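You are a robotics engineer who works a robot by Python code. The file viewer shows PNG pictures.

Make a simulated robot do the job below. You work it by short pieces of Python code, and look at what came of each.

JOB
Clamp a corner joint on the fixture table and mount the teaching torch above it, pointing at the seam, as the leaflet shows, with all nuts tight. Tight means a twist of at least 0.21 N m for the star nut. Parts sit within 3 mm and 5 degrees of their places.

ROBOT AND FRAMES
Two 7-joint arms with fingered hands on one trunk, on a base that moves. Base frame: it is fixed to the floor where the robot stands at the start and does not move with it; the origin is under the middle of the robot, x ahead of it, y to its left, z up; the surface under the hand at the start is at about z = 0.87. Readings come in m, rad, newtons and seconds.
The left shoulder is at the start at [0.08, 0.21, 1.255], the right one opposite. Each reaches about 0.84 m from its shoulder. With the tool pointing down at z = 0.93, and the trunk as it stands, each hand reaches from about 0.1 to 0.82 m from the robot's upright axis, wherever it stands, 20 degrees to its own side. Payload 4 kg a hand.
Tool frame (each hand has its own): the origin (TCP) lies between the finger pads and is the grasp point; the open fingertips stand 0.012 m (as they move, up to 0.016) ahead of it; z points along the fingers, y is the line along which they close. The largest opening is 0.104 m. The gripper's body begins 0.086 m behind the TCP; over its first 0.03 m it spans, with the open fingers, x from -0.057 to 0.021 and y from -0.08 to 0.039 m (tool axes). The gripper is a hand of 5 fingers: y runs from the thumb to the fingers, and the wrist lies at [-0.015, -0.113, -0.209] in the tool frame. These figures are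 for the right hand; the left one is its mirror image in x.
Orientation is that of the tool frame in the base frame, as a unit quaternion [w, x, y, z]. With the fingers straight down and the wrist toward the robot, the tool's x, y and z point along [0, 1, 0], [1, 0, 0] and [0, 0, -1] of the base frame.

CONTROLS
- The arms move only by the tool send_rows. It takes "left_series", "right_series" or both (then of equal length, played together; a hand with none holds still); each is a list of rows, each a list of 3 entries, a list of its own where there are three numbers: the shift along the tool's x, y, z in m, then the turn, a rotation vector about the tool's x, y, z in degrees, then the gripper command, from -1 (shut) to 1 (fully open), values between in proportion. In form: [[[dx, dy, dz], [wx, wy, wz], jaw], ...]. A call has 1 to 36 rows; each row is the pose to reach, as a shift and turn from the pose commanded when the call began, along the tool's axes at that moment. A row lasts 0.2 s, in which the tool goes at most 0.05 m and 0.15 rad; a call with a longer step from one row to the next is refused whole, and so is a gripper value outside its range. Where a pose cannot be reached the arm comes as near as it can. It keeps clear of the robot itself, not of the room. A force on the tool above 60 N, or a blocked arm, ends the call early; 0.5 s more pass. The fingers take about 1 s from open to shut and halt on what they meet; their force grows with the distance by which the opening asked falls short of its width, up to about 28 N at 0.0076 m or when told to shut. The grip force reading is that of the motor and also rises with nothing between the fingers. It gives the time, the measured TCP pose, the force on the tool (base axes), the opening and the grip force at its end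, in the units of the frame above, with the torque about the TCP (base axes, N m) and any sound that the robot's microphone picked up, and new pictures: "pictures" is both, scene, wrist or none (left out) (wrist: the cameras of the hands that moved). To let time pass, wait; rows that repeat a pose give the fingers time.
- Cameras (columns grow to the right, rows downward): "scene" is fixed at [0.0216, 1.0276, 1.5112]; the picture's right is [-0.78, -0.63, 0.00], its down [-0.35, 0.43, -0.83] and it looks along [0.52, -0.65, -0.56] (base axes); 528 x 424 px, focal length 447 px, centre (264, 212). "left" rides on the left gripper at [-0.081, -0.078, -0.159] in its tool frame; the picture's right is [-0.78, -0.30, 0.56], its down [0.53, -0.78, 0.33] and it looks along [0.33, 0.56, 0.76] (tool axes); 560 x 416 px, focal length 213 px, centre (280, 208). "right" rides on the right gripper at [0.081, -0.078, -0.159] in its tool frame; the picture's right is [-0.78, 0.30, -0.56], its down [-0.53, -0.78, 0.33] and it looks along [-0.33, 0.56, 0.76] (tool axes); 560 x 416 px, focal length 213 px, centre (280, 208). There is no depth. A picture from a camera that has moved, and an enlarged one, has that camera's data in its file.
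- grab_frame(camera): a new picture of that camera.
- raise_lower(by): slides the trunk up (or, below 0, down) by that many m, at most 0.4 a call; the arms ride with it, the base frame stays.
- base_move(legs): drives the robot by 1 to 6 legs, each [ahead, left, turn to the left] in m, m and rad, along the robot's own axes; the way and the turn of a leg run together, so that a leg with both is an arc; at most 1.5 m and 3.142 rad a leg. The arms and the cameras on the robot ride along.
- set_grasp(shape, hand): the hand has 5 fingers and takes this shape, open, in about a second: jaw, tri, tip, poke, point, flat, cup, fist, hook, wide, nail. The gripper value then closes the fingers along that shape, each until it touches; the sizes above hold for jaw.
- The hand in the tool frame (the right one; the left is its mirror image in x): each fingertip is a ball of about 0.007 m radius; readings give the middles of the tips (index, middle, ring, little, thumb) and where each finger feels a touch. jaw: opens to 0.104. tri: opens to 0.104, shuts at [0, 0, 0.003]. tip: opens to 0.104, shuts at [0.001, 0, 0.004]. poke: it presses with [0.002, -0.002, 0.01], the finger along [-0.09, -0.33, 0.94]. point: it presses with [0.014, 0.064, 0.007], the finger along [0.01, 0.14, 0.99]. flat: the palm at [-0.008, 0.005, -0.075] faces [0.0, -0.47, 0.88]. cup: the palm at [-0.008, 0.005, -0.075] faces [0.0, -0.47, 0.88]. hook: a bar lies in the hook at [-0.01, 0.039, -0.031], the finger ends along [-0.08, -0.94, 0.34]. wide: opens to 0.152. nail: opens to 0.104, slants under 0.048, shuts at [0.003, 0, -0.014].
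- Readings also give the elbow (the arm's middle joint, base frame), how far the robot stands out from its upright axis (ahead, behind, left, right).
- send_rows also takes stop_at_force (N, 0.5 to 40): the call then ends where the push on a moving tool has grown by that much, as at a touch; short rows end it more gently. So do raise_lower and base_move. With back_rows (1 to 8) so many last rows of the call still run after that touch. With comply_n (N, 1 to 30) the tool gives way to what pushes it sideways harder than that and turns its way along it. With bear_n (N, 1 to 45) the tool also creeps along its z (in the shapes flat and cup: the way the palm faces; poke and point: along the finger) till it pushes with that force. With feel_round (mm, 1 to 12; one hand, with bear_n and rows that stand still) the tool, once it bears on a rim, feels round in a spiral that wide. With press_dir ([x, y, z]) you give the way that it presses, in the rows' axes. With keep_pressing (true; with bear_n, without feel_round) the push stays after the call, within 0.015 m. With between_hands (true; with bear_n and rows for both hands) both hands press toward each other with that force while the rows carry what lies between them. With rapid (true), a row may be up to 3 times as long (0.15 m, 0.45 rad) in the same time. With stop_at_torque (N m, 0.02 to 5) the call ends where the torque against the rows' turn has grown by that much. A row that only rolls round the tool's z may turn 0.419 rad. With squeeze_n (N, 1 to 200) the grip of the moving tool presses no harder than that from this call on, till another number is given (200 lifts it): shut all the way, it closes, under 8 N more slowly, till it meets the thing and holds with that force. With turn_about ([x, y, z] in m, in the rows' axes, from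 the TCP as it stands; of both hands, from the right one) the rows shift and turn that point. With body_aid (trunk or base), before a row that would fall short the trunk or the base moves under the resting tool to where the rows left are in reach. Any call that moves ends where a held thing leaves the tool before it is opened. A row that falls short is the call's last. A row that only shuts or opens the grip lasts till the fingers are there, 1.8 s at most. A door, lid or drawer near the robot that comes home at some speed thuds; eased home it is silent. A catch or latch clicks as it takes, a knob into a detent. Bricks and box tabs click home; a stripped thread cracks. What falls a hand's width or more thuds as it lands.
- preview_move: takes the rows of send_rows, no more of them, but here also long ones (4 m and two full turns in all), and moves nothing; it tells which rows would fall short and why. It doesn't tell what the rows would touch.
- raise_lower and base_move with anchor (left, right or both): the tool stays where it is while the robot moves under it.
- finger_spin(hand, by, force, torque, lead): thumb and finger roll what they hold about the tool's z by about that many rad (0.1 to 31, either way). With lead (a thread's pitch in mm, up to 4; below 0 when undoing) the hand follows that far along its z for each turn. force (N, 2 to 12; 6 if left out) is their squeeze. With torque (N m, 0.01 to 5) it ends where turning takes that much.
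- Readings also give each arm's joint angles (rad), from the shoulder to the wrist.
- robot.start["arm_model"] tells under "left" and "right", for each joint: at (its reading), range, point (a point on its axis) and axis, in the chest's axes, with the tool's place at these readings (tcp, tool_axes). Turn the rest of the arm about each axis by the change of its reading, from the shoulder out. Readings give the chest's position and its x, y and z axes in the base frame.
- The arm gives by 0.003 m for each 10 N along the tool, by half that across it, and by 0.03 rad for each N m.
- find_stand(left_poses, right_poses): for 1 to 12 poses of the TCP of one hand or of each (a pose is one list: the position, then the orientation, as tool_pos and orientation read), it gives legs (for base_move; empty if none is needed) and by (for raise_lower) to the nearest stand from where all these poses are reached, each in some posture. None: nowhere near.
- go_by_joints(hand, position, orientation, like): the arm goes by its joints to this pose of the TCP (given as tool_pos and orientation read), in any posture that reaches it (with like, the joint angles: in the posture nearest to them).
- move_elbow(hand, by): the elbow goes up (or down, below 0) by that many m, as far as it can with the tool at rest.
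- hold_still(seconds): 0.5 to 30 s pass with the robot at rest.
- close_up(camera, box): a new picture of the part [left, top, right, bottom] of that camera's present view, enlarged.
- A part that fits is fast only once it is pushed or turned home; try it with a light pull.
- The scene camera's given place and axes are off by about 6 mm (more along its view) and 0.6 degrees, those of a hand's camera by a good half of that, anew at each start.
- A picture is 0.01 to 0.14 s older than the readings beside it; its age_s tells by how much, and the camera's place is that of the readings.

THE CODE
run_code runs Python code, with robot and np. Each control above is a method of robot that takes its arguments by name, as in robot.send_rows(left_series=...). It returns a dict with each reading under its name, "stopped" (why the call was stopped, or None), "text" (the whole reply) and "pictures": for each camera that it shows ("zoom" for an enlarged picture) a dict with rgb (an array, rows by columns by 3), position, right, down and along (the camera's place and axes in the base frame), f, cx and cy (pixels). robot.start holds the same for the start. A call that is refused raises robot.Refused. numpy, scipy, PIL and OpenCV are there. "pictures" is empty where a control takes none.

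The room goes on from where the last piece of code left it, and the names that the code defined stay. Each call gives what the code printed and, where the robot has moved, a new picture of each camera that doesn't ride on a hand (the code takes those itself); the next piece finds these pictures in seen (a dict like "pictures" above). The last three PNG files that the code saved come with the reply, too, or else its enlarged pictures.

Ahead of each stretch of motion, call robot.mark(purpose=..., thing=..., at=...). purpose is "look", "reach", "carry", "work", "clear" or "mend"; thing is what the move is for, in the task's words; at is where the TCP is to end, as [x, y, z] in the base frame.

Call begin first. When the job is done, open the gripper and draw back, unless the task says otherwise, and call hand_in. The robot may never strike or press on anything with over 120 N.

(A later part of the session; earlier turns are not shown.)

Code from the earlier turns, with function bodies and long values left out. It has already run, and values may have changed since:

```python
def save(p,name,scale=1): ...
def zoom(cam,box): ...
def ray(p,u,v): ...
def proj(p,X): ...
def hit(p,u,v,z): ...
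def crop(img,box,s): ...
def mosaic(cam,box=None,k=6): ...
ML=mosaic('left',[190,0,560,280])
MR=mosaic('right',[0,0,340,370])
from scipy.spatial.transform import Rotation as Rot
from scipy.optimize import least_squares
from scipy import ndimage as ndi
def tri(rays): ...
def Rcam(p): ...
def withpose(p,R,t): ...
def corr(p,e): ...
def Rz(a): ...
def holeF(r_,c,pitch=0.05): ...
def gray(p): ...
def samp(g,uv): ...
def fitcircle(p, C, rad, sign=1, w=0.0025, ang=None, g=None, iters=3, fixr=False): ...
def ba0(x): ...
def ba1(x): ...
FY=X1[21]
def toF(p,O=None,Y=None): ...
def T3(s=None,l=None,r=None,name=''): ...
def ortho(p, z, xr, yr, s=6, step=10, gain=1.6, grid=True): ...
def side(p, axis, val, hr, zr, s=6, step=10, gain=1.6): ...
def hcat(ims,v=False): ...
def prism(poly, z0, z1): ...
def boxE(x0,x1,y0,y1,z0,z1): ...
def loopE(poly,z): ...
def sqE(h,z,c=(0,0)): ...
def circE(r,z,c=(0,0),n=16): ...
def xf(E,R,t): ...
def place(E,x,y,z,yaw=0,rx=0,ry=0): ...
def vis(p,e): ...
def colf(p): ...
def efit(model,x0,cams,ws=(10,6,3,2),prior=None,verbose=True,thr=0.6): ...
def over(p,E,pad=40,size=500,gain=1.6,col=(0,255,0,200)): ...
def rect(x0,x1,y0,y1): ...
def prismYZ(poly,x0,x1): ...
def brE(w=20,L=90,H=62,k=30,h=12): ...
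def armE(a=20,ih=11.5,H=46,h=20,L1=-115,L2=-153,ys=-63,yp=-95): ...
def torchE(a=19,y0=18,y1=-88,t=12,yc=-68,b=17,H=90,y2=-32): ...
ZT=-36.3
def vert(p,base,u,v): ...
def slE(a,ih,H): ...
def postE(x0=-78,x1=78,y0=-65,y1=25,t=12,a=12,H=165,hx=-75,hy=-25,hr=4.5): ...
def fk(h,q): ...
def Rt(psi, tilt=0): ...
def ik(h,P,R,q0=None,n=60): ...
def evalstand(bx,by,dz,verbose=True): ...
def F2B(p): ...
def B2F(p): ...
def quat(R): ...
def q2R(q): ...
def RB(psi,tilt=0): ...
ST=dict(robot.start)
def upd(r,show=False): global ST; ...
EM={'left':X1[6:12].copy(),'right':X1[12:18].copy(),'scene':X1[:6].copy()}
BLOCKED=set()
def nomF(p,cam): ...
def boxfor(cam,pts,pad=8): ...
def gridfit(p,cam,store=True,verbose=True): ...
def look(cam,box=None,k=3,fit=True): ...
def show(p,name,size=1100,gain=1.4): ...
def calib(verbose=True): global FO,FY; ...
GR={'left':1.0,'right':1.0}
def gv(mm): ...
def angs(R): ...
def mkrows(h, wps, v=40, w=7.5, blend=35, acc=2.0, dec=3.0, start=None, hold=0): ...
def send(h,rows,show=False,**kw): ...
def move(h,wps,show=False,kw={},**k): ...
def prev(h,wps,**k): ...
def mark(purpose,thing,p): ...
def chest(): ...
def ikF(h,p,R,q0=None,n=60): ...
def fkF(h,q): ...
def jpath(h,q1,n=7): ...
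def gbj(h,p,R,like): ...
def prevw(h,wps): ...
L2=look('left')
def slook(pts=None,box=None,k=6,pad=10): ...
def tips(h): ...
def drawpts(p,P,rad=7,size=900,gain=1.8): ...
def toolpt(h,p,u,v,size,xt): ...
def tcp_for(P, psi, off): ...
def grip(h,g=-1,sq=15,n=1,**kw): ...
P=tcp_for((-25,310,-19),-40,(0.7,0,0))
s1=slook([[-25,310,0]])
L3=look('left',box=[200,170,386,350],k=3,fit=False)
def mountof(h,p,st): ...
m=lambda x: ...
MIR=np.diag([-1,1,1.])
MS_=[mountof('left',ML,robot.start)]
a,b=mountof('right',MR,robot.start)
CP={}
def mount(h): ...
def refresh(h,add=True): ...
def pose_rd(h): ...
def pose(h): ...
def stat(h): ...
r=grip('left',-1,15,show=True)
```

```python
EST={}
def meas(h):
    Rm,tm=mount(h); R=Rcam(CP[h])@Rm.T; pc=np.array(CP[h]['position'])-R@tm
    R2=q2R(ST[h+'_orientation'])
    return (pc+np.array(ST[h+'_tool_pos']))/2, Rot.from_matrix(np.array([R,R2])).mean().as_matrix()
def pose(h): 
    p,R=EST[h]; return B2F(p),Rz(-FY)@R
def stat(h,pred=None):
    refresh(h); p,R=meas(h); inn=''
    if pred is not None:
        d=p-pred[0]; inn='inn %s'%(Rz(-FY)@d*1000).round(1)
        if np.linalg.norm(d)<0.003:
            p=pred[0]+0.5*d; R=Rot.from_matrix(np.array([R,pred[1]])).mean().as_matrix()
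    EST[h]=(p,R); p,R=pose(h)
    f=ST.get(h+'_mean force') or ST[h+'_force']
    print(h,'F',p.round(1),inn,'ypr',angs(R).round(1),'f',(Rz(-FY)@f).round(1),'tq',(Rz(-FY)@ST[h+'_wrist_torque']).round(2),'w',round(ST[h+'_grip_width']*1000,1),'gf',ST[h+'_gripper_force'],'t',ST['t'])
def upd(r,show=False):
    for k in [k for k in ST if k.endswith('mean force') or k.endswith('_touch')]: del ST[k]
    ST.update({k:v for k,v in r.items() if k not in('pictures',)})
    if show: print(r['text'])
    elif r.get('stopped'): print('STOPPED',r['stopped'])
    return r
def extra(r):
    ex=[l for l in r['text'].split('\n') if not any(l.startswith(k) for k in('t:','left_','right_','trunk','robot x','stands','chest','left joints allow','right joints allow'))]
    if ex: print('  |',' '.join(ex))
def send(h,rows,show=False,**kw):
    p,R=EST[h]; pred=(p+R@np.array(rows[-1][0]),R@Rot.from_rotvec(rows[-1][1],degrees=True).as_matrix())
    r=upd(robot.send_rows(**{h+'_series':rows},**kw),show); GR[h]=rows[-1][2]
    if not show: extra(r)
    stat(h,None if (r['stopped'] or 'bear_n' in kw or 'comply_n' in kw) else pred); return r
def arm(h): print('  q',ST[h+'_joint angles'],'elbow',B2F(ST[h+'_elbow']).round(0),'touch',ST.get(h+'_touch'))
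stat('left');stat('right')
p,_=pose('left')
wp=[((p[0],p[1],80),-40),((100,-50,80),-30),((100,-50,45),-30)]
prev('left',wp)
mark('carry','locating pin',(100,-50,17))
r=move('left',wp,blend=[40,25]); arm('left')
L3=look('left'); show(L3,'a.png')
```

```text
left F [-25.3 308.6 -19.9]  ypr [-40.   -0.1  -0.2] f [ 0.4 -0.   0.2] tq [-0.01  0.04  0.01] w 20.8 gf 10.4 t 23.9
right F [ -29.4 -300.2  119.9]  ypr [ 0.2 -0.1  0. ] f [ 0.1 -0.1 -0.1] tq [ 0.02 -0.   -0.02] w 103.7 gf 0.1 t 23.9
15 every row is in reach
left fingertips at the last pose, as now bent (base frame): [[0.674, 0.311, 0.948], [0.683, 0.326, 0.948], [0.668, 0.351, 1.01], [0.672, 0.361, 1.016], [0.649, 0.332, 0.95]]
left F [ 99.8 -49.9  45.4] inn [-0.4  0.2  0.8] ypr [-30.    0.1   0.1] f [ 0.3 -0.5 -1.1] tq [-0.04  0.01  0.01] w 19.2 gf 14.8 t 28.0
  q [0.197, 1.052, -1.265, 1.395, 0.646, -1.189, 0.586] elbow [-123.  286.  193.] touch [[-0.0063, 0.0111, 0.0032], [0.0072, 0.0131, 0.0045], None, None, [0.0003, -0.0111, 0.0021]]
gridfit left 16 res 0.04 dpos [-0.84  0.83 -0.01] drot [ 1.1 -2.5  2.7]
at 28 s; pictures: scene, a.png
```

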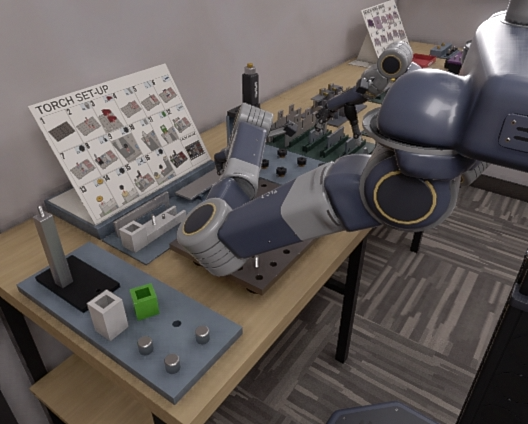

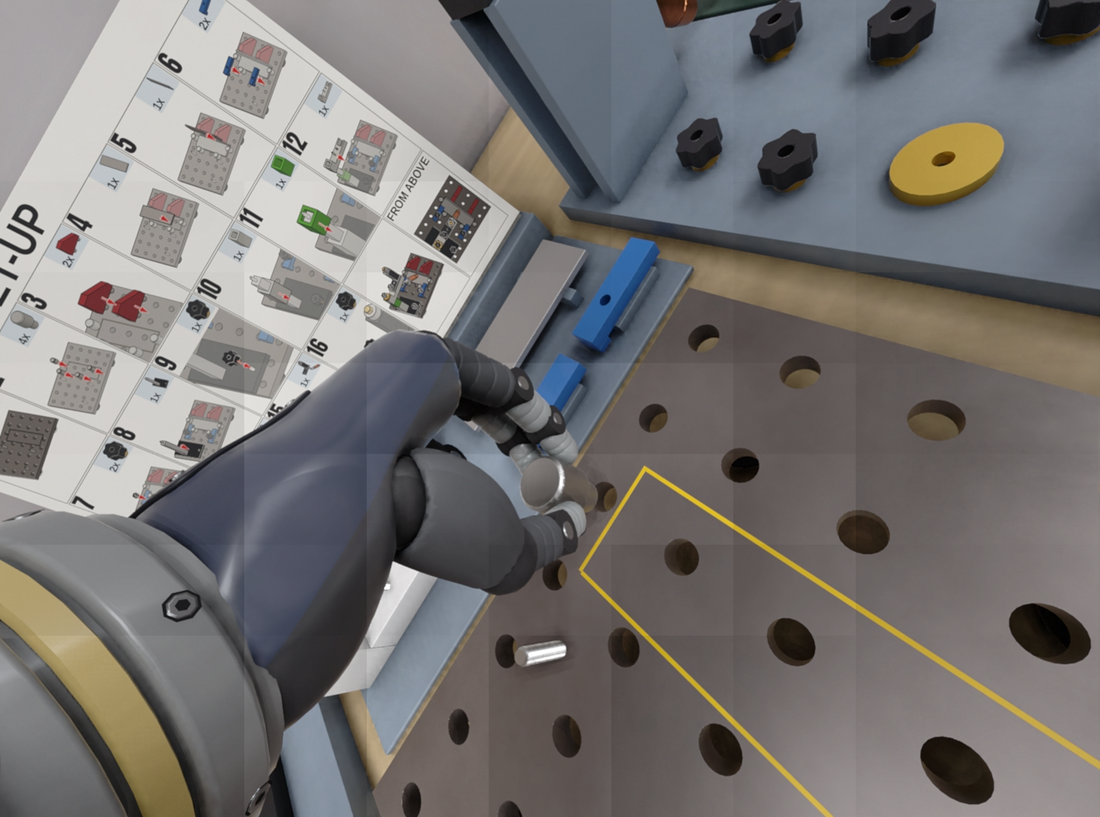

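```python
def xf(E,R,t): return [(R@e[0]+t,R@e[1]+t,R@e[2],R@e[3],*e[4:]) for e in E]
def vis(p,e):
    v=np.array(p['position'])*1000-(e[0]+e[1])/2; a,b=v@e[2]>0,v@e[3]>0
    return (a!=b) if len(e)>4 else (a or b)
def cylE(r,z0,z1,c=(0,0),n=24,top=True,bot=True):
    r=r*(1+(np.pi/n)**2/3)
    E=prism([(c[0]+r*np.cos(a),c[1]+r*np.sin(a)) for a in np.arange(n)*2*np.pi/n],z0,z1); o=[]
    for i,e in enumerate(E):
        if i%3==2: o.append((*e,'s'))
        elif i%3==0 and top: o.append(e if top is True else (*e,'s'))
        elif i%3==1 and bot: o.append(e)
    return o
def tile(h,P,ref=None,k=6):
    # one 6x tile around F point P, with the pose of ref (a gridfitted view of this same stop)
    p=robot.grab_frame(camera=h)['pictures'][h]
    f=withpose(p,Rcam(ref),ref['position']) if ref is not None else nomF(p,h)
    u=proj(f,np.array(P,float)/1000); w,hh=560/k,416/k
    x0=float(np.clip(u[0]-w/2,0,560-w));y0=float(np.clip(u[1]-hh/2,0,416-hh))
    return withpose(zoom(h,[x0,y0,x0+w,y0+hh]),Rcam(f),f['position'])
R3=look('right',box=[0,0,280,330]); calib()
a=tile('left',(100,-50,30),L3); b=tile('right',(100,-50,30),R3)
pinE=cylE(12,0,22.5,top=False)+circE(10.4,24,n=24)+cylE(7.5,-11,0,top=False)
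m=lambda x: place(pinE,x[0],x[1],x[2],0,x[3],x[4])
E=m([100,-50,28.5,0,0]); hcat([over(a,E,pad=60,size=600),over(b,E,pad=60,size=600)]).save('a.png')
```

```text
gridfit right 15 res 0.04 dpos [ 0.18 -0.71 -0.04] drot [-0.8  1.6  0.7]
F [0.559  0.3667 0.9062] 0.07444290048122602 L [ 0.0017 -0.0002  0.0005 -0.0135 -0.0086 -0.0045] R [ 0.0012  0.0028 -0.0022  0.0066 -0.0019 -0.0056]
rms [0.3  0.4  0.36 0.57 0.89 1.1 ]
[[ 0.2 -0.2  0.  -0.5  0.7  0.4]
 [-0.6  0.6  0.9  1.2 -0.3  2.1]
 [ 0.1 -0.2 -0.1 -0.7  1.9 -1.5]
 [ 0.   0.6  0.1  0.5 -1.1 -0.5]]
at 28 s; pictures: a.png
```

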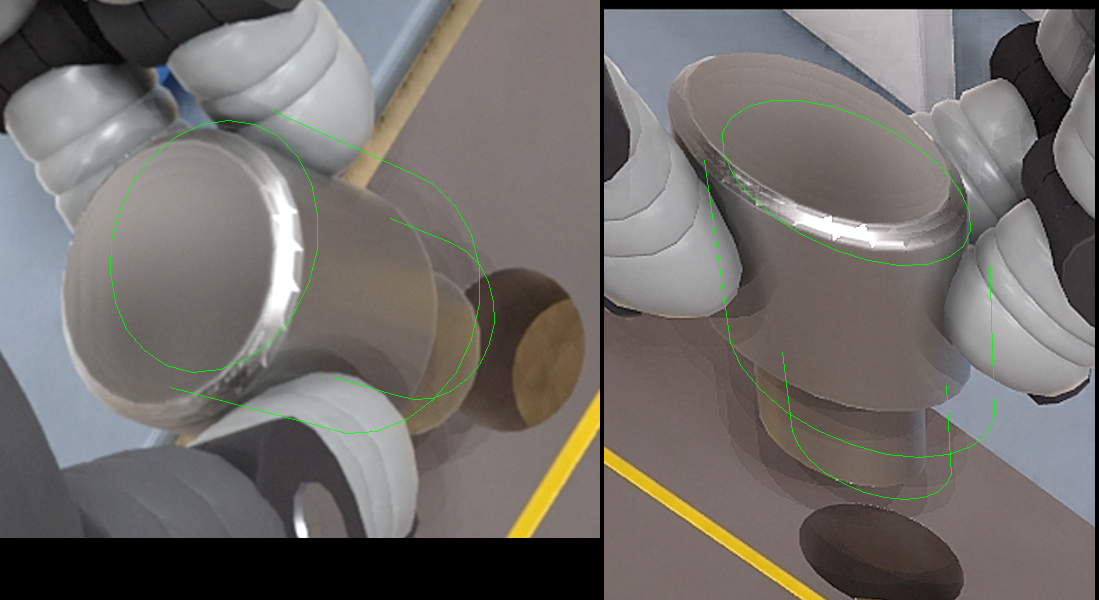

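```python
def unover(p,E,u,v,pad,size):
    pts=np.array([proj(p,e[k]/1000) for e in E for k in (0,1)])
    lo=pts.min(0)-pad;hi=pts.max(0)+pad; sc=size/max(hi-lo); return np.array([u,v])/sc+lo
ua=unover(a,E,172,272,60,600); ub=unover(b,E,817-604,138,60,600)
X,e=tri([(a['position'],ray(a,*ua)),(b['position'],ray(b,*ub))]); print(X*1000,e)
def pinM(H=24,sr=7.5,sl=11,rt=10.4): return cylE(12,-H,-1.5,top='s')+circE(rt,0,n=24)+cylE(sr,-H-sl,-H,top=False)
m=lambda x: place(pinM(*x[5:]),x[0],x[1],x[2],0,x[3],x[4])
xx=efit(m,[*(X*1000),0,0,24,7.5,12,10.4],[a,b],ws=(8,5,3),prior=[3,3,3,5,5,2,1,3,1])
E=m(xx); hcat([over(a,E,pad=60,size=600),over(b,E,pad=60,size=600)]).save('a.png')
```

```text
[100.1779 -46.6401  54.833 ] [np.float64(1.702918481052472e-05), np.float64(1.7029184810475604e-05)]
[101.32 -46.36  54.18  -0.15   1.75  23.18   7.84  14.8   10.89] med px 0.41 n 272
at 28 s; pictures: a.png
```

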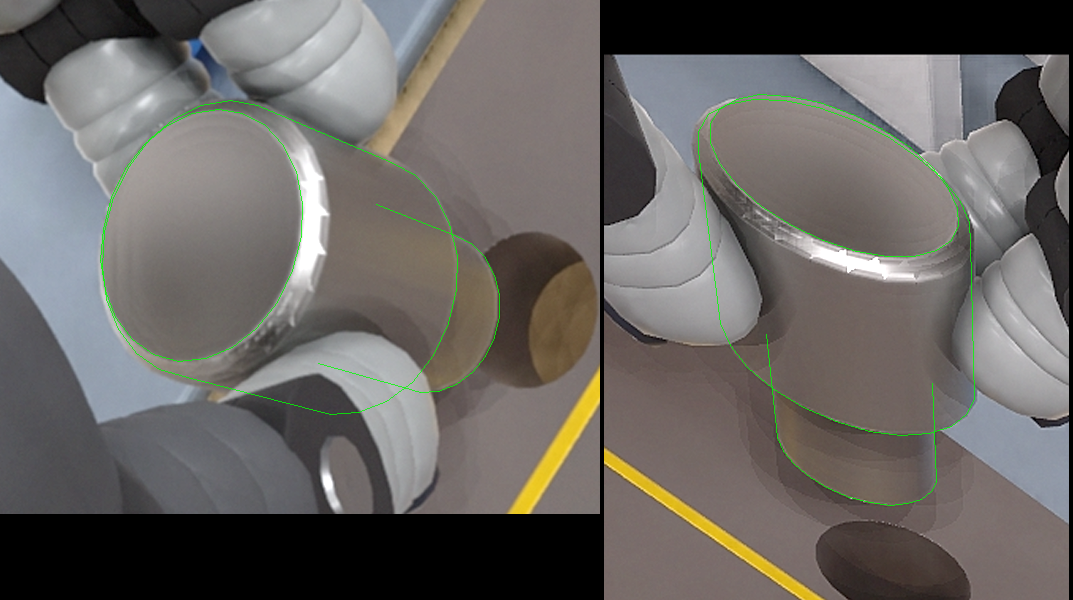

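```python
def toolfrom(h,f):
    Rm,tm=mount(h); e=EM[h]
    Rn=Rcam(f)@Rot.from_rotvec(e[3:]).as_matrix().T; pn=np.array(f['position'])-Rn@e[:3]
    R=Rn@Rm.T; return (pn-R@tm)*1000,R
def settrue(h,f):
    p,R=toolfrom(h,f); p0,_=pose(h); print('true',p.round(1),'shift',(p-p0).round(1),angs(R).round(2)); EST[h]=(F2B(p),Rz(FY)@R)
def Re(yaw=0,rx=0,ry=0): return Rot.from_euler('xyz',[rx,ry,yaw],degrees=True).as_matrix()
HOLD={}
def sethold(h,X,Ro):
    p,R=pose(h); HOLD[h]=(R.T@(np.array(X,float)-p),R.T@Ro); print('in hand',HOLD[h][0].round(2),'axis',HOLD[h][1][:,2].round(3))
def objat(h,X,Ro=None,g=None):
    t,Rr=HOLD[h]; R=(np.eye(3) if Ro is None else Ro)@Rr.T; return (np.array(X,float)-R@t,R,g)
def objpose(h):
    p,R=pose(h); t,Rr=HOLD[h]; return p+R@t,R@Rr
settrue('left',L3); sethold('left',xx[:3],Re(0,xx[3],xx[4]))
wp=[objat('left',(100,-50,44)),objat('left',(100,-50,23.3))]
mark('work','locating pin into its hole',wp[-1][0])
r=move('left',wp,v=4,blend=2,acc=1,dec=3,hold=2,kw=dict(stop_at_force=7)); print(objpose('left')[0])
```

```text
true [100.9 -48.4  45.8] shift [-0.5  0.1  0.4] [-29.93   0.23   0.35]
in hand [ 2.06 -0.65 -8.34] axis [ 0.024  0.029 -0.999]
left F [ 99.4 -52.4  15.9] inn [-0.8 -0.7  2. ] ypr [-30.    1.6   1.4] f [ 0.3  0.3 -0.2] tq [ 0.01 -0.02  0.03] w 19.2 gf 15.5 t 30.5
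[ 99.5839 -50.35    24.3017]
at 31 s; pictures: scene
```

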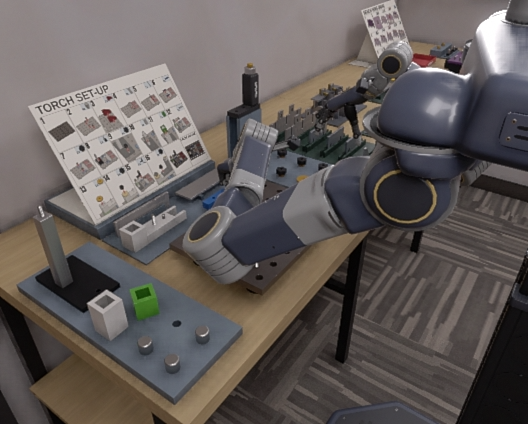

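```python
L3=look('left',box=[280,110,560,400]); a=tile('left',(100,-50,10),L3); b=tile('right',(100,-50,10),R3)
m=lambda x: place(cylE(12,-x[5],-1.5,top='s')+circE(10.85,0,n=24),x[0],x[1],x[2],0,x[3],x[4])
xx=efit(m,[100,-50,24,0,0,24],[a,b],ws=(10,5,3),prior=[3,3,3,5,5,2]); settrue('left',L3)
E=m(xx); hcat([over(a,E,pad=60,size=500),over(b,E,pad=60,size=500)]).save('a.png')
```

```text
gridfit left 9 res 0.03 dpos [ 0.95  0.29 -1.81] drot [-1.7 -1.4 -0. ]
[ 99.81 -50.51  24.36   1.7    0.55  24.82] med px 0.64 n 203
true [ 99.7 -52.6  15.8] shift [ 0.3 -0.2 -0.2] [-29.99   1.63   1.42]
at 31 s; pictures: a.png
```

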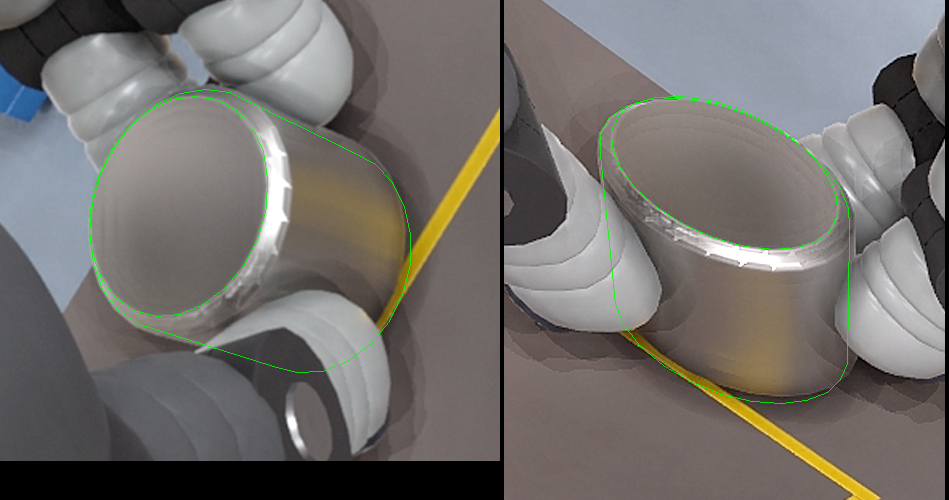

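```python
def release_to(h,op,wps,**k):
    g=gv(op); GR[h]=g
    rows=[[[0,0,0],[0,0,0],g]]+mkrows(h,wps,**k)
    return send(h,rows)
BLOCKED.add((0,4)); calib(False)
def pin_fetch(src,psi,first_up=70):
    p,_=pose('left'); P=tcp_for((*src,-20),psi,(1.0,-0.3,0))
    mark('reach','locating pin',P)
    release_to('left',38,[((p[0],p[1],first_up),None),((P[0],P[1],first_up),psi),(P,psi)],blend=[30,40],dec=4)
    grip('left',-1,15); arm('left')
def pin_carry(dst,psi):
    p,R=pose('left'); P=tcp_for((*dst,44),psi,(1.5,-0.5,0))
    mark('carry','locating pin',(*dst,16))
    move('left',[((p[0],p[1],85),None),((P[0],P[1],85),psi),(P,psi)],blend=[45,30]); arm('left')
def pin_measure(dst,useR=True):
    global L3,xx
    L3=look('left',box=[250,60,560,416]); settrue('left',L3); p,R=pose('left'); X=p+R@[1.5,-0.5,-8]
    cams=[tile('left',X-[0,0,15],L3)]
    if useR:
        u=proj(R3,(X-[0,0,15])/1000)
        if u.min()>40: cams.append(tile('right',X-[0,0,15],R3))
    m=lambda x: place(pinM(23.6,7.8,14.5,10.85),x[0],x[1],x[2],0,x[3],x[4])
    xx=efit(m,[*X,0,0],cams,ws=(16,10,5,3),prior=[3,3,1,3,3])
    E=m(xx); hcat([over(c,E,pad=60,size=500) for c in cams]).save('a.png'); sethold('left',xx[:3],Re(0,xx[3],xx[4]))
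pin_fetch((-90,310),-30)
if 16<ST['left_grip_width']*1000<26:
    pin_carry((50,0),-30); pin_measure((50,0))
```

```text
left F [-90.2 310.3 -20.7] inn [-0.   2.6 -1.4] ypr [-30.2   0.   -0.1] f [ 0.7  0.3 -0.5] tq [ 0.01  0.02 -0.01] w 38.9 gf 0.0 t 35.6
left F [-89.9 310.9 -21. ] inn [ 0.7  1.3 -0.7] ypr [-30.2  -0.   -0.1] f [0.6 0.1 0.2] tq [-0.01 -0.01 -0.01] w 17.7 gf 15.3 t 38.3
  q [1.827, 1.203, -2.025, 1.988, 1.232, -0.714, -0.318] elbow [-458.  488.  246.] touch [[-0.0063, 0.0138, 0.0049], [0.0055, 0.0145, 0.004], None, None, [0.0, -0.009, 0.0028]]
left F [50.5 -2.1 43.9] inn [ 1.5 -1.1 -0.1] ypr [-29.9  -0.1  -0. ] f [ 0.3  0.1 -0.2] tq [-0.01  0.02  0.  ] w 18.3 gf 14.7 t 42.3
  q [0.442, 1.286, -1.66, 1.674, 0.798, -1.059, 0.878] elbow [-113.  358.  266.] touch [[-0.007, 0.0143, 0.004], [0.0057, 0.0145, 0.0035], None, None, [0.0008, -0.0086, 0.0035]]
gridfit left 20 res 0.06 dpos [-0.76  0.6   0.05] drot [ 0.3 -1.5  1.7]
true [50.2 -2.6 44. ] shift [-0.3 -0.5  0.1] [-29.85  -0.23  -0.08]
[49.84 -3.13 55.06  1.17  1.01] med px 0.64 n 120
in hand [ -0.67  -0.09 -11.03] axis [-0.01   0.022 -1.   ]
at 42 s; pictures: scene, a.png
```

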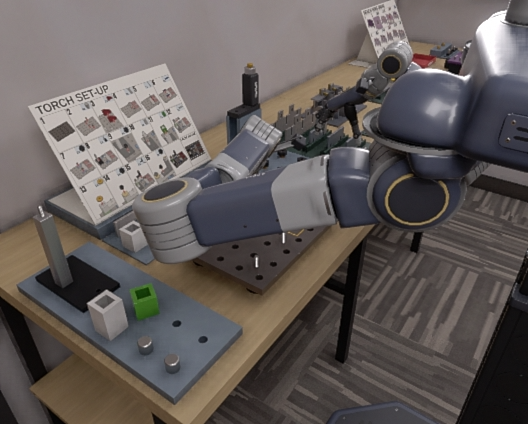

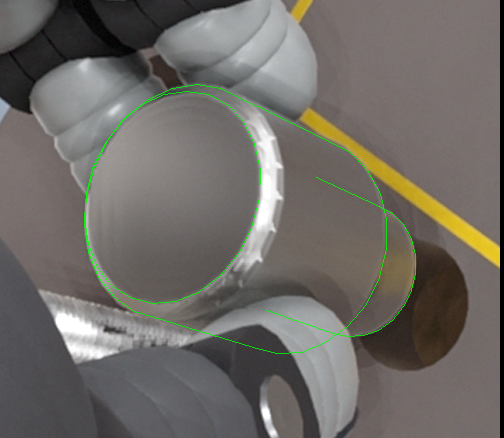

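```python
a=tile('left',(50,-2,40),L3); b=tile('left',(100,-50,15),L3)
m1=lambda x: place(cylE(x[5],-23.6,-1.3,top='s')+circE(x[6],0,n=24),x[0],x[1],x[2],0,x[3],x[4])
x1=efit(m1,[100,-50,24,0,0,12,10.85],[b],ws=(6,3,2),prior=[1,1,0.01,.01,.01,1,1])
p,R=pose('left')
m=lambda x: place(pinM(23.6,7.8,14.5,x[5]),x[0],x[1],x[2],0,x[3],x[4])
xx=efit(m,[51.3,-2.5,p[2]+8.7,0,0,10.85],[a],ws=(6,3,2),prior=[3,3,.01,3,3,1])
hcat([over(a,m(xx),pad=40,size=700),over(b,m1(x1),pad=40,size=700)]).save('a.png')
```

```text
[ 99.82 -50.3   24.    -0.     0.    12.28  10.99] med px 0.31 n 82
[51.35 -2.67 52.73  0.96  1.42 10.89] med px 0.41 n 109
at 42 s; pictures: a.png
```

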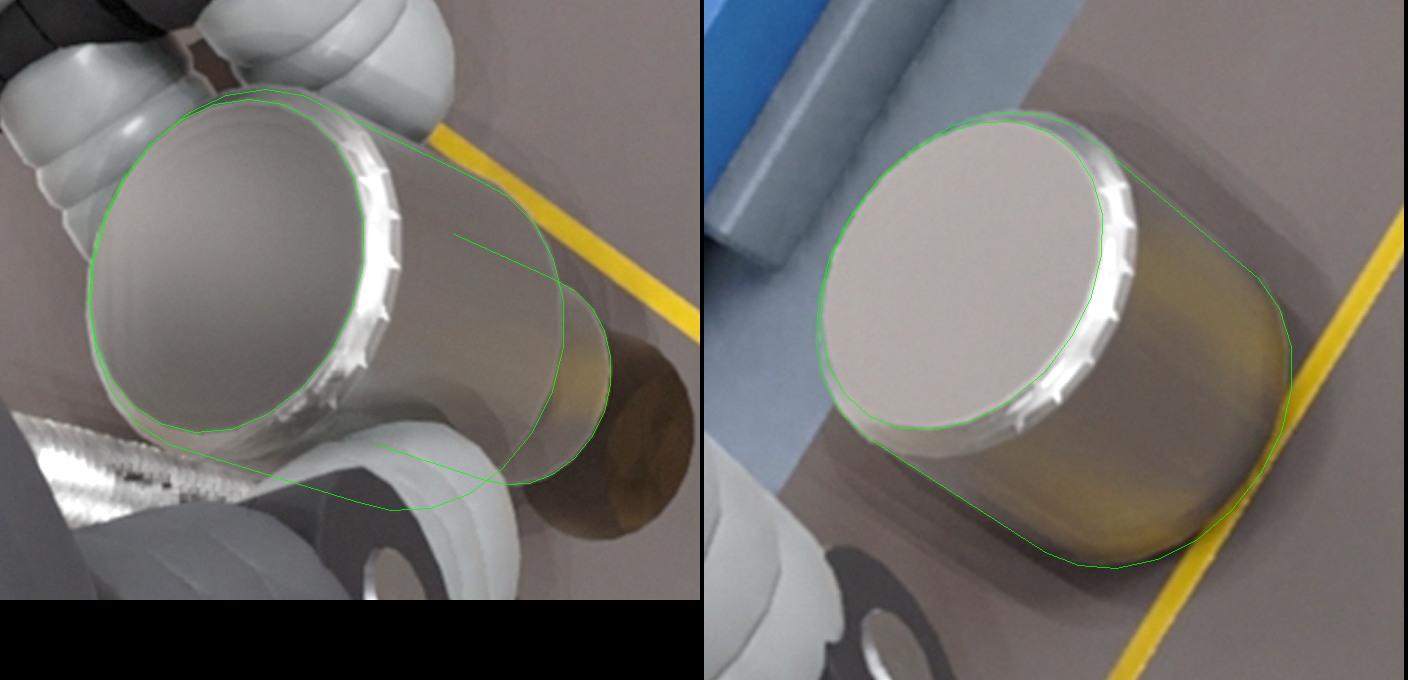

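```python
def pin_insert(dst):
    wp=[objat('left',(*dst,43)),objat('left',(*dst,23.3))]
    mark('work','locating pin into its hole',wp[-1][0])
    r=move('left',wp,v=4,blend=2,acc=1,dec=3,hold=2,kw=dict(stop_at_force=7)); print('top',objpose('left')[0].round(1)); return r
sethold('left',(51.6,-2.6,52.4),Re(0,0.8,1.2))
r=pin_insert((50,0))
def pin_check(dst):
    global L3
    L3=look('left',box=[280,110,560,400]); settrue('left',L3); a=tile('left',(*dst,10),L3)
    m=lambda x: place(cylE(12.1,-23.8,-1.2,top='s')+circE(10.95,0,n=24),x[0],x[1],x[2],0,x[3],x[4])
    x=efit(m,[*dst,24,0,0],[a],ws=(10,5,3),prior=[.1,.1,3,2,2]); over(a,m(x),pad=60).save('a.png'); return x
x=pin_check((50,0))
```

```text
in hand [ 0.67  1.19 -8.37] axis [-0.003  0.021 -1.   ]
left F [49.3  0.  15.4] inn [1.  0.3 0.9] ypr [-29.8   1.3  -0.2] f [ 1.1 -0.5 -0.5] tq [ 0.01  0.01 -0.01] w 17.9 gf 15.3 t 44.9
top [50.5  0.1 23.8]
gridfit left 11 res 0.04 dpos [-1.99 -0.62 -0.2 ] drot [0.9 0.6 0.2]
true [48.6 -0.1 15.6] shift [-0.7 -0.1  0.3] [-29.88   1.3   -0.07]
[49.92  0.25 24.35 -0.62 -0.81] med px 0.66 n 114
at 45 s; pictures: scene, a.png
```

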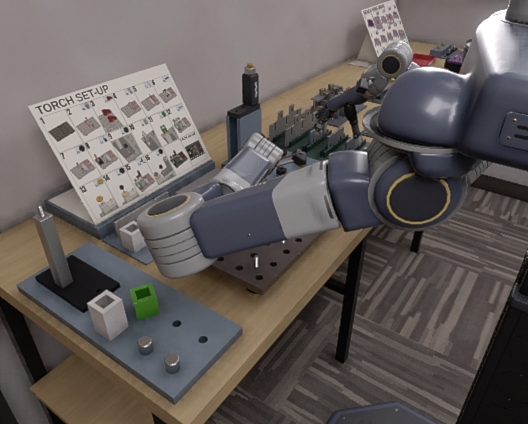

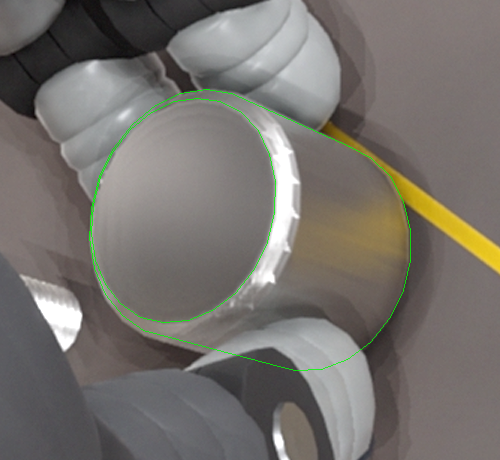

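```python
BLOCKED.add((1,3)); calib(False)
def pin_measure(dst):
    global L3,xx
    L3=look('left',box=[250,60,560,416]); settrue('left',L3); p,R=pose('left'); X=p+R@[1.0,0.5,-12.3-GZ][0:3]*[1,1,1] if 0 else p+R@[1.0,0.5,GZ+12.3]
    cams=[tile('left',X-[0,0,15],L3)]
    m=lambda x: place(pinM(23.6,7.8,14.5,10.92),x[0],x[1],x[2],0,x[3],x[4])
    xx=efit(m,[*X,0,0],cams,ws=(16,10,5,3,2),prior=[3,3,.03,2,2])
    E=m(xx); hcat([over(c,E,pad=60,size=500) for c in cams]).save('a.png'); sethold('left',xx[:3],Re(0,xx[3],xx[4]))
r=prevw('left',[((50,0,70),-30),((-25,385,70),-20),((-25,385,-20),-20),((-25,385,85),-20),((-50,0,85),0),((-50,0,16),0)])
pin_fetch((-25,385),-20); GZ=pose('left')[0][2]
if 16<ST['left_grip_width']*1000<26:
    pin_carry((-50,0),0); pin_measure((-50,0))
```

```text
every row is in reach
left fingertips at the last pose, as now bent (base frame): [[0.529, 0.356, 0.917], [0.526, 0.373, 0.917], [0.504, 0.387, 0.987], [0.502, 0.399, 0.991], [0.496, 0.363, 0.919]]
left F [-24.7 384.5 -20.9] inn [ 0.7  1.2 -1.8] ypr [-20.    0.1  -0.2] f [-0.3  0.5 -0.3] tq [-0.02  0.   -0.02] w 37.9 gf 0.0 t 50.0
left F [-24.1 384.  -21.5] inn [ 1.4 -1.1 -1.3] ypr [-20.    0.1  -0.2] f [ 1.2 -0.5 -0.1] tq [-0.   -0.04  0.  ] w 16.7 gf 15.3 t 51.7
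  q [1.646, 1.293, -1.937, 1.716, 1.405, -0.628, -0.276] elbow [-410.  505.  270.] touch [[-0.0055, 0.0106, 0.0037], [0.0076, 0.0118, 0.0036], None, None, [0.0002, -0.0105, 0.0021]]
left F [-49.2  -1.3  43.2] inn [ 0.6  0.3 -1.5] ypr [-0.1 -0.   0.1] f [-1.   0.3 -0.7] tq [ 0.05 -0.   -0.01] w 16.4 gf 15.0 t 56.1
  q [0.253, 1.197, -1.709, 1.944, 0.531, -1.672, 1.679] elbow [-102.  309.  242.] touch [[-0.0056, 0.01, 0.0039], [0.0066, 0.012, 0.0034], None, None, [0.0002, -0.0119, 0.0025]]
gridfit left 20 res 0.04 dpos [ 1.18 -0.23  0.05] drot [-0.5 -0.1 -0.1]
true [-49.   -0.9  43. ] shift [ 0.3  0.5 -0.3] [-0.11 -0.04  0.1 ]
[-51.7   -0.21  54.31   1.11   0.65] med px 0.36 n 102
in hand [  0.68  -2.76 -11.35] axis [-0.017  0.011 -1.   ]
at 56 s; pictures: scene, a.png
```

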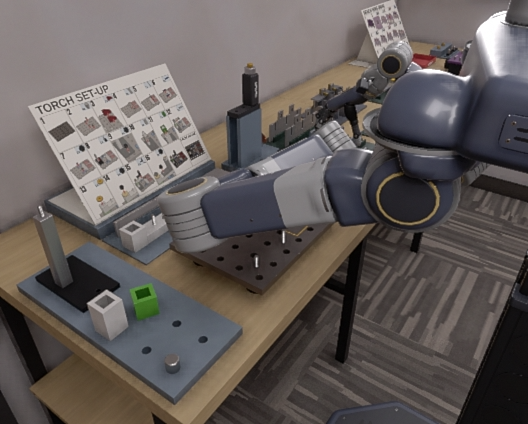

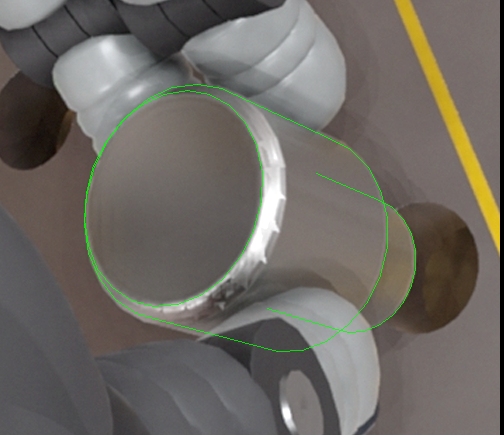

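```python
def pinM(H=23.8,sr=7.8,sl=14.5,rt=10.95): return cylE(12.25,-H,-1.3,top='s')+circE(rt,0,n=24)+cylE(sr,-H-sl,-H,top=False)
def pin_fit():
    global xx
    p,R=pose('left'); X=p+R@[1.5,-0.5,GZ+12.3]
    cams=[tile('left',X-[0,0,15],L3)]
    m=lambda x: place(pinM(),x[0],x[1],X[2],0,x[2],x[3])
    xx=efit(m,[*X[:2],0,0],cams,ws=(16,10,5,3,2),prior=[3,3,2,2])
    E=m(xx); hcat([over(c,E,pad=60,size=500) for c in cams]).save('b.png'); sethold('left',(*xx[:2],X[2]),Re(0,xx[2]*.7,xx[3]*.7))
pin_fit()
if np.abs(xx[2:]).max()<4:
    r=pin_insert((-50,0)); x=pin_check((-50,0))
```

```text
[-50.7    0.9    0.91   0.81] med px 0.6 n 106
in hand [ 1.79 -1.75 -9.24] axis [-0.009  0.009 -1.   ]
left F [-48.5  -2.3  14.1] inn [-0.6 -0.8 -0. ] ypr [-0.1  0.5 -0.7] f [ 1.   0.2 -0.7] tq [ 0.01 -0.01 -0.04] w 16.4 gf 14.7 t 58.7
top [-50.3  -0.4  23.3]
gridfit left 11 res 0.04 dpos [0.67 0.69 0.77] drot [1.2 0.9 0.5]
true [-48.1  -2.3  14.9] shift [ 0.3 -0.   0.8] [-0.12  0.45 -0.66]
[-51.67  -1.79  26.99  -0.25   0.32] med px 0.66 n 114
at 59 s; pictures: scene, b.png, a.png
```

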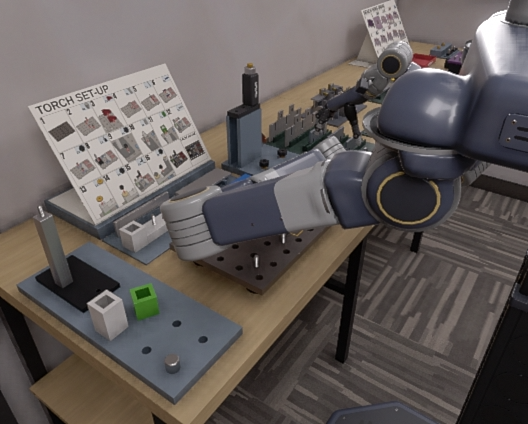

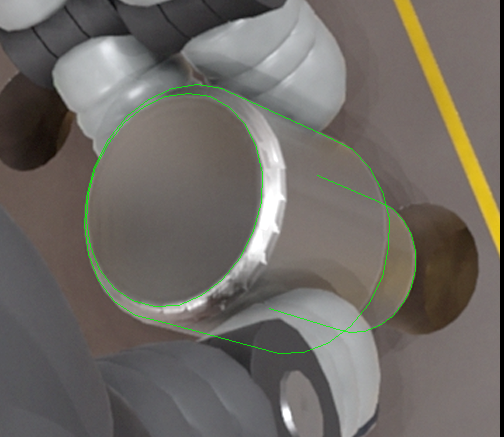

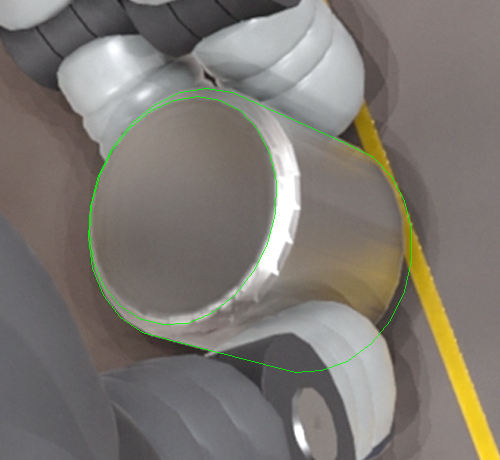

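```python
def efit(model,x0,cams,ws=(10,6,3,2),prior=None,verbose=True,thr=0.6,mask=None):
    x=np.array(x0,float)
    for w in ws:
        E=model(x); data=[]
        for p in cams:
            cf=colf(p); H,W=cf[0].shape
            for i,e in enumerate(E):
                if not vis(p,e): continue
                if min((e[k]/1000-p['position'])@p['along'] for k in (0,1))<0.03: continue
                a,b=proj(p,e[0]/1000),proj(p,e[1]/1000); L=np.linalg.norm(b-a)
                if L<2: continue
                n=int(np.clip(L/6,1,40)); ts=(np.arange(n)+.5)/n*0.86+0.07
                nr=np.array([-(b-a)[1],(b-a)[0]])/L; pts=a+ts[:,None]*(b-a)
                ss=np.arange(-w-2,w+2.01,0.5)
                uv=pts[:,None]+ss[None,:,None]*nr
                G=np.sqrt(sum(ndi.gaussian_filter1d(samp(c,uv),1.5,axis=1,order=1)**2 for c in cf))
                Gw=G*np.exp(-0.5*(ss/(1.5*w))**2)
                j=Gw[:,3:-3].argmax(1)+3; ii=np.arange(n)
                y0,y1,y2=G[ii,j-1],G[ii,j],G[ii,j+1]
                ok=(y1>thr)&(y1>=y0)&(y1>=y2)&(pts[:,0]>3)&(pts[:,0]<W-3)&(pts[:,1]>3)&(pts[:,1]<H-3)
                off=ss[j]+np.clip((y0-y2)/(2*(y0-2*y1+y2)-1e-9),-1,1)*0.5
                if ok.any(): data.append((p,i,(pts+off[:,None]*nr)[ok]))
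        c=max(0.6,w/5)
        def res(xx):
            E=model(xx);o=[]
            for p,i,q in data:
                a,b=proj(p,np.array([E[i][0],E[i][1]])/1000); d=(b-a)/np.linalg.norm(b-a)
                o.append((q-a)@np.array([-d[1],d[0]]))
            o=np.concatenate(o); o=np.sign(o)*c*np.sqrt(np.log1p((o/c)**2))
            return np.r_[o,(xx-np.array(x0))/(np.array(prior) if prior is not None else 20.)*1.0]
        s=least_squares(res,x,max_nfev=30); x=s.x
    if verbose: print(x.round(2),'med px',np.median(np.abs(s.fun)).round(2),'n',len(s.fun))
    return x
BLOCKED.add((3,3)); calib(False)
r=prevw('left',[((-50,0,70),0),((-90,385,70),-10),((-90,385,-20),-10),((-90,385,85),-10),((-100,-50,85),-30),((-100,-50,16),-30)])
if 'every row' in r['text']:
    pin_fetch((-90,385),-10); GZ=pose('left')[0][2]
    if 15<ST['left_grip_width']*1000<26:
        pin_carry((-100,-50),-30); L3=look('left',box=[250,0,560,416]); settrue('left',L3); pin_fit()
```

```text
every row is in reach
left fingertips at the last pose, as now bent (base frame): [[0.471, 0.294, 0.917], [0.481, 0.308, 0.917], [0.469, 0.332, 0.986], [0.474, 0.343, 0.991], [0.448, 0.315, 0.919]]
left F [-90.6 383.9 -20.3] inn [-1.5 -0.1 -0.6] ypr [-9.8 -0.  -0. ] f [ 0.5 -0.8 -0.7] tq [-0.04 -0.01  0.01] w 39.5 gf 0.1 t 63.9
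left F [-91.  383.6 -20.3] inn [-0.8 -0.7  0.1] ypr [-9.7  0.  -0.1] f [ 0.4 -0.5  0.1] tq [-0.01 -0.06  0.02] w 18.0 gf 11.6 t 65.8
  q [1.766, 1.515, -2.21, 1.953, 1.016, -0.375, 0.321] elbow [-444.  512.  343.] touch [[-0.0064, 0.0103, 0.0026], [0.0064, 0.0148, 0.0035], None, None, [0.0005, -0.01, 0.0022]]
left F [-100.5  -51.4   43.5] inn [-0.3  0.4 -1. ] ypr [-30.    0.1   0.1] f [-0.9 -0.1 -1. ] tq [-0.   -0.02  0.01] w 16.5 gf 15.3 t 70.2
  q [0.23, 1.211, -1.765, 2.026, 0.527, -1.414, 1.368] elbow [-97. 304. 249.] touch [[-0.0063, 0.01, 0.0043], [0.0065, 0.0146, 0.0027], None, None, [0.002, -0.0091, 0.0029]]
gridfit left 9 res 0.05 dpos [-0.83 -1.95 -1.23] drot [ 0.5 -0.6  0.3]
true [-101.4  -52.6   42.5] shift [-0.9 -1.2 -1. ] [-29.97   0.24   0.27]
[-98.   -50.03   0.93   0.88] med px 0.42 n 101
in hand [ 3.96  1.71 -7.93] axis [ 0.     0.019 -1.   ]
at 70 s; pictures: scene, b.png
```

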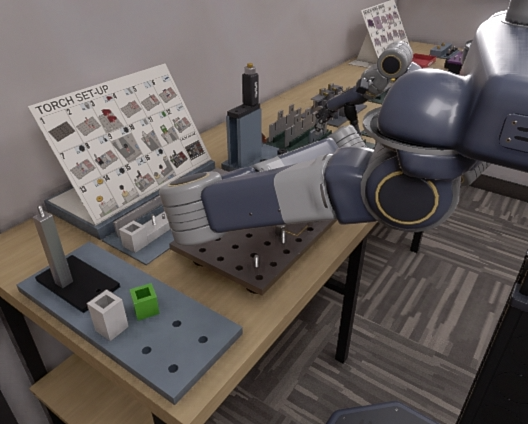

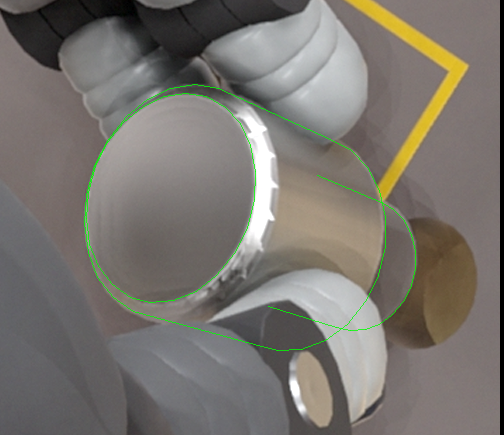

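```python
X,Ro=objpose('left'); d=X-np.array(L3['position'])*1000; X=X+d/d[2]*0.6; sethold('left',X,Ro)
r=pin_insert((-100,-50)); x=pin_check((-100,-50))
```

```text
in hand [ 3.61  1.39 -8.53] axis [ 0.     0.019 -1.   ]
left F [-102.6  -52.3   15.3] inn [0.5 0.4 1.1] ypr [-30.    0.8   0. ] f [ 1.7 -1.  -0.3] tq [-0.02 -0.02 -0.03] w 16.5 gf 15.3 t 72.6
top [-99.7 -49.8  23.8]
gridfit: too few 3
true [-102.6  -51.7   16.4] shift [0.  0.6 1.2] [-30.03   0.57  -0.03]
[-100.11  -49.7    25.97    1.28    0.39] med px 0.61 n 107
at 73 s; pictures: scene, a.png
```

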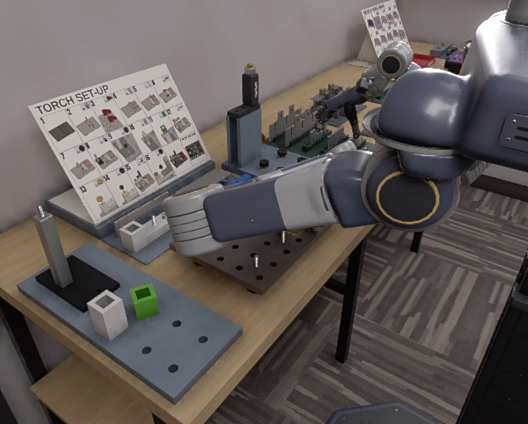

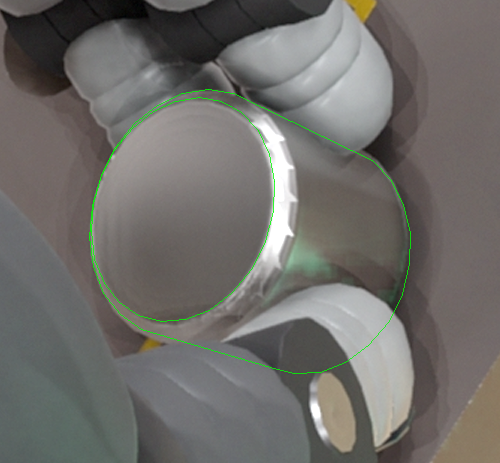

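```python
def camAt(h,p,R):
    Rm,tm=mount(h); return dict(position=np.array(p)/1000+R@tm,right=(R@Rm)[:,0],down=(R@Rm)[:,1],along=(R@Rm)[:,2],f=213,cx=280,cy=208)
pts=np.array([(50,-100,20),(-50,-100,20),(-50,-160,20),(87,-40,0),(-87,-40,0),(75,25,30),(-75,25,30),(-75,125,30)])/1000
for p,psi in [((120,230,130),-50),((120,200,130),-70),((80,200,120),-60),((150,200,150),-60)]:
    print(p,psi,proj(camAt('left',p,Rt(psi)),pts).round(0).tolist(), ikF('left',p,Rt(psi))[:3])
```

```text
(120, 230, 130) -50 [[426.0, 45.0], [533.0, 12.0], [534.0, -26.0], [393.0, 97.0], [579.0, 58.0], [392.0, 119.0], [576.0, 91.0], [579.0, 193.0]] (array([ 0.879 ,  1.2426, -1.1777,  1.3663,  1.4638, -1.2942, -0.5059]), np.float64(1.132039498636029e-16), np.float64(0.7129151401093514))
(120, 200, 130) -70 [[349.0, 80.0], [417.0, 43.0], [406.0, 21.0], [336.0, 124.0], [462.0, 67.0], [342.0, 140.0], [472.0, 87.0], [512.0, 160.0]] (array([ 0.7552,  1.2908, -1.1764,  1.2003,  1.6484, -1.3917, -0.8627]), np.float64(1.7468824860349747e-16), np.float64(0.6153951551814563))
(80, 200, 120) -60 [[355.0, 75.0], [430.0, 44.0], [427.0, 15.0], [336.0, 120.0], [472.0, 77.0], [334.0, 141.0], [469.0, 105.0], [485.0, 191.0]] (array([ 0.919 ,  1.2221, -1.2438,  1.4901,  1.5351, -1.3014, -0.5825]), np.float64(2.5632744096426367e-16), np.float64(0.7057738935959463))
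(150, 200, 150) -60 [[407.0, 72.0], [498.0, 37.0], [489.0, 7.0], [384.0, 119.0], [548.0, 72.0], [390.0, 140.0], [559.0, 102.0], [593.0, 195.0]] (array([ 0.7002,  1.3214, -1.119 ,  1.1474,  1.5596, -1.3596, -0.6987]), np.float64(3.4423305077076924e-16), np.float64(0.6474990809000638))
at 73 s; pictures: none, as the robot has not moved
```

```python
BLOCKED.add((4,4))
p,_=pose('left'); LP=(80,220,140)
mark('clear','locating pin',LP)
release_to('left',38,[((p[0],p[1],90),None),(LP,-60)],blend=40); arm('left')
L4=look('left',box=[280,0,560,416]); calib(); settrue('left',L4)
m=lambda x: place(cylE(12.2,-23.8,-1.2,top='s')+circE(10.95,0,n=24),x[0],x[1],x[2])
ims=[]
for c in [(100,-50),(50,0),(-50,0),(-100,-50)]:
    a=tile('left',(*c,10),L4); x=efit(m,[*c,24],[a],ws=(5,3),prior=[.05,.05,3]); ims.append(over(a,m(x),pad=30,size=300))
hcat([show(L4,None,800),hcat(ims[:2],1),hcat(ims[2:],1)]).save('a.png')
def shape(h,s_):
    r=upd(robot.set_grasp(shape=s_,hand=h)); GR[h]=1.0; stat(h,EST[h]); print(ST[h+'_fingertips'])
P=tcp_for((-30,-311,2),0,(-1,0,0))
mark('reach','red bracket',P)
shape('right','tri')
r=move('right',[(P+[0,0,60],0,gv(36)),(P,0)],v=30,blend=15); arm('right')
R4=look('right',box=[0,100,374,370],fit=True); show(R4,'b.png',800)
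```

```text
left F [ 79.5 220.5 139.3] inn [-0.9  0.9 -1.4] ypr [-60.    0.2   0. ] f [-1.1 -0.1 -0.5] tq [ 0.01  0.03 -0.04] w 38.0 gf 0.1 t 77.4
  q [0.998, 1.424, -1.415, 1.487, 1.777, -1.164, -0.625] elbow [-223.  480.  302.] touch None
gridfit left 31 res 0.04 dpos [-1.02 -1.56 -0.74] drot [-2.4 -1.3  2.3]
F [0.5606 0.3654 0.9065] 0.0727257889229245 L [ 0.002  -0.0022  0.0015 -0.0124 -0.0089 -0.0038] R [ 0.0028  0.0024 -0.0013  0.0057 -0.0013 -0.0043]
rms [0.6  0.66 0.55 0.92 0.88 1.05]
[[-0.6  0.7 -0.1  0.7 -0.1  0.4]
 [ 0.1 -0.5 -0.8 -1.  -1.1 -0.2]
 [ 0.7  1.3  1.  -0.5  0.3 -0.1]
 [-0.   0.5  0.3  2.2  1.1 -2.1]]
true [ 76.6 220.8 138. ] shift [-1.3  0.2 -0.9] [-59.88   0.42   0.07]
[ 99.99 -50.01  24.47] med px 0.56 n 53
[49.98 -0.01 23.99] med px 0.51 n 54
[-50.07   0.    24.17] med px 0.5 n 84
[-100.05  -49.99   23.61] med px 0.44 n 92
right F [ -29.2 -297.9  119.1] inn [-0.8 -0.8 -0.8] ypr [ 0.2 -0.1  0. ] f [ 0.1 -0.7  0.6] tq [0.   0.   0.01] w 101.9 gf 0.1 t 78.3
[[0.0078, 0.0585, 0.0028], [-0.0092, 0.059, 0.005], [-0.0249, -0.007, -0.0524], [-0.0362, -0.0086, -0.0553], [-0.0005, -0.0595, 0.0026]]
right F [ -30.1 -310.     2.2] inn [-0.1  0.1  0.4] ypr [-0.1  0.  -0.1] f [ 0.9 -0.4  0.2] tq [ 0.02 -0.01 -0.01] w 34.6 gf 0.1 t 80.2
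  q [1.588, 0.223, -1.21, 1.993, 0.4, -1.433, -0.244] elbow [-392. -261.   54.] touch None
gridfit: too few 1
at 80 s; pictures: scene, a.png, b.png
```

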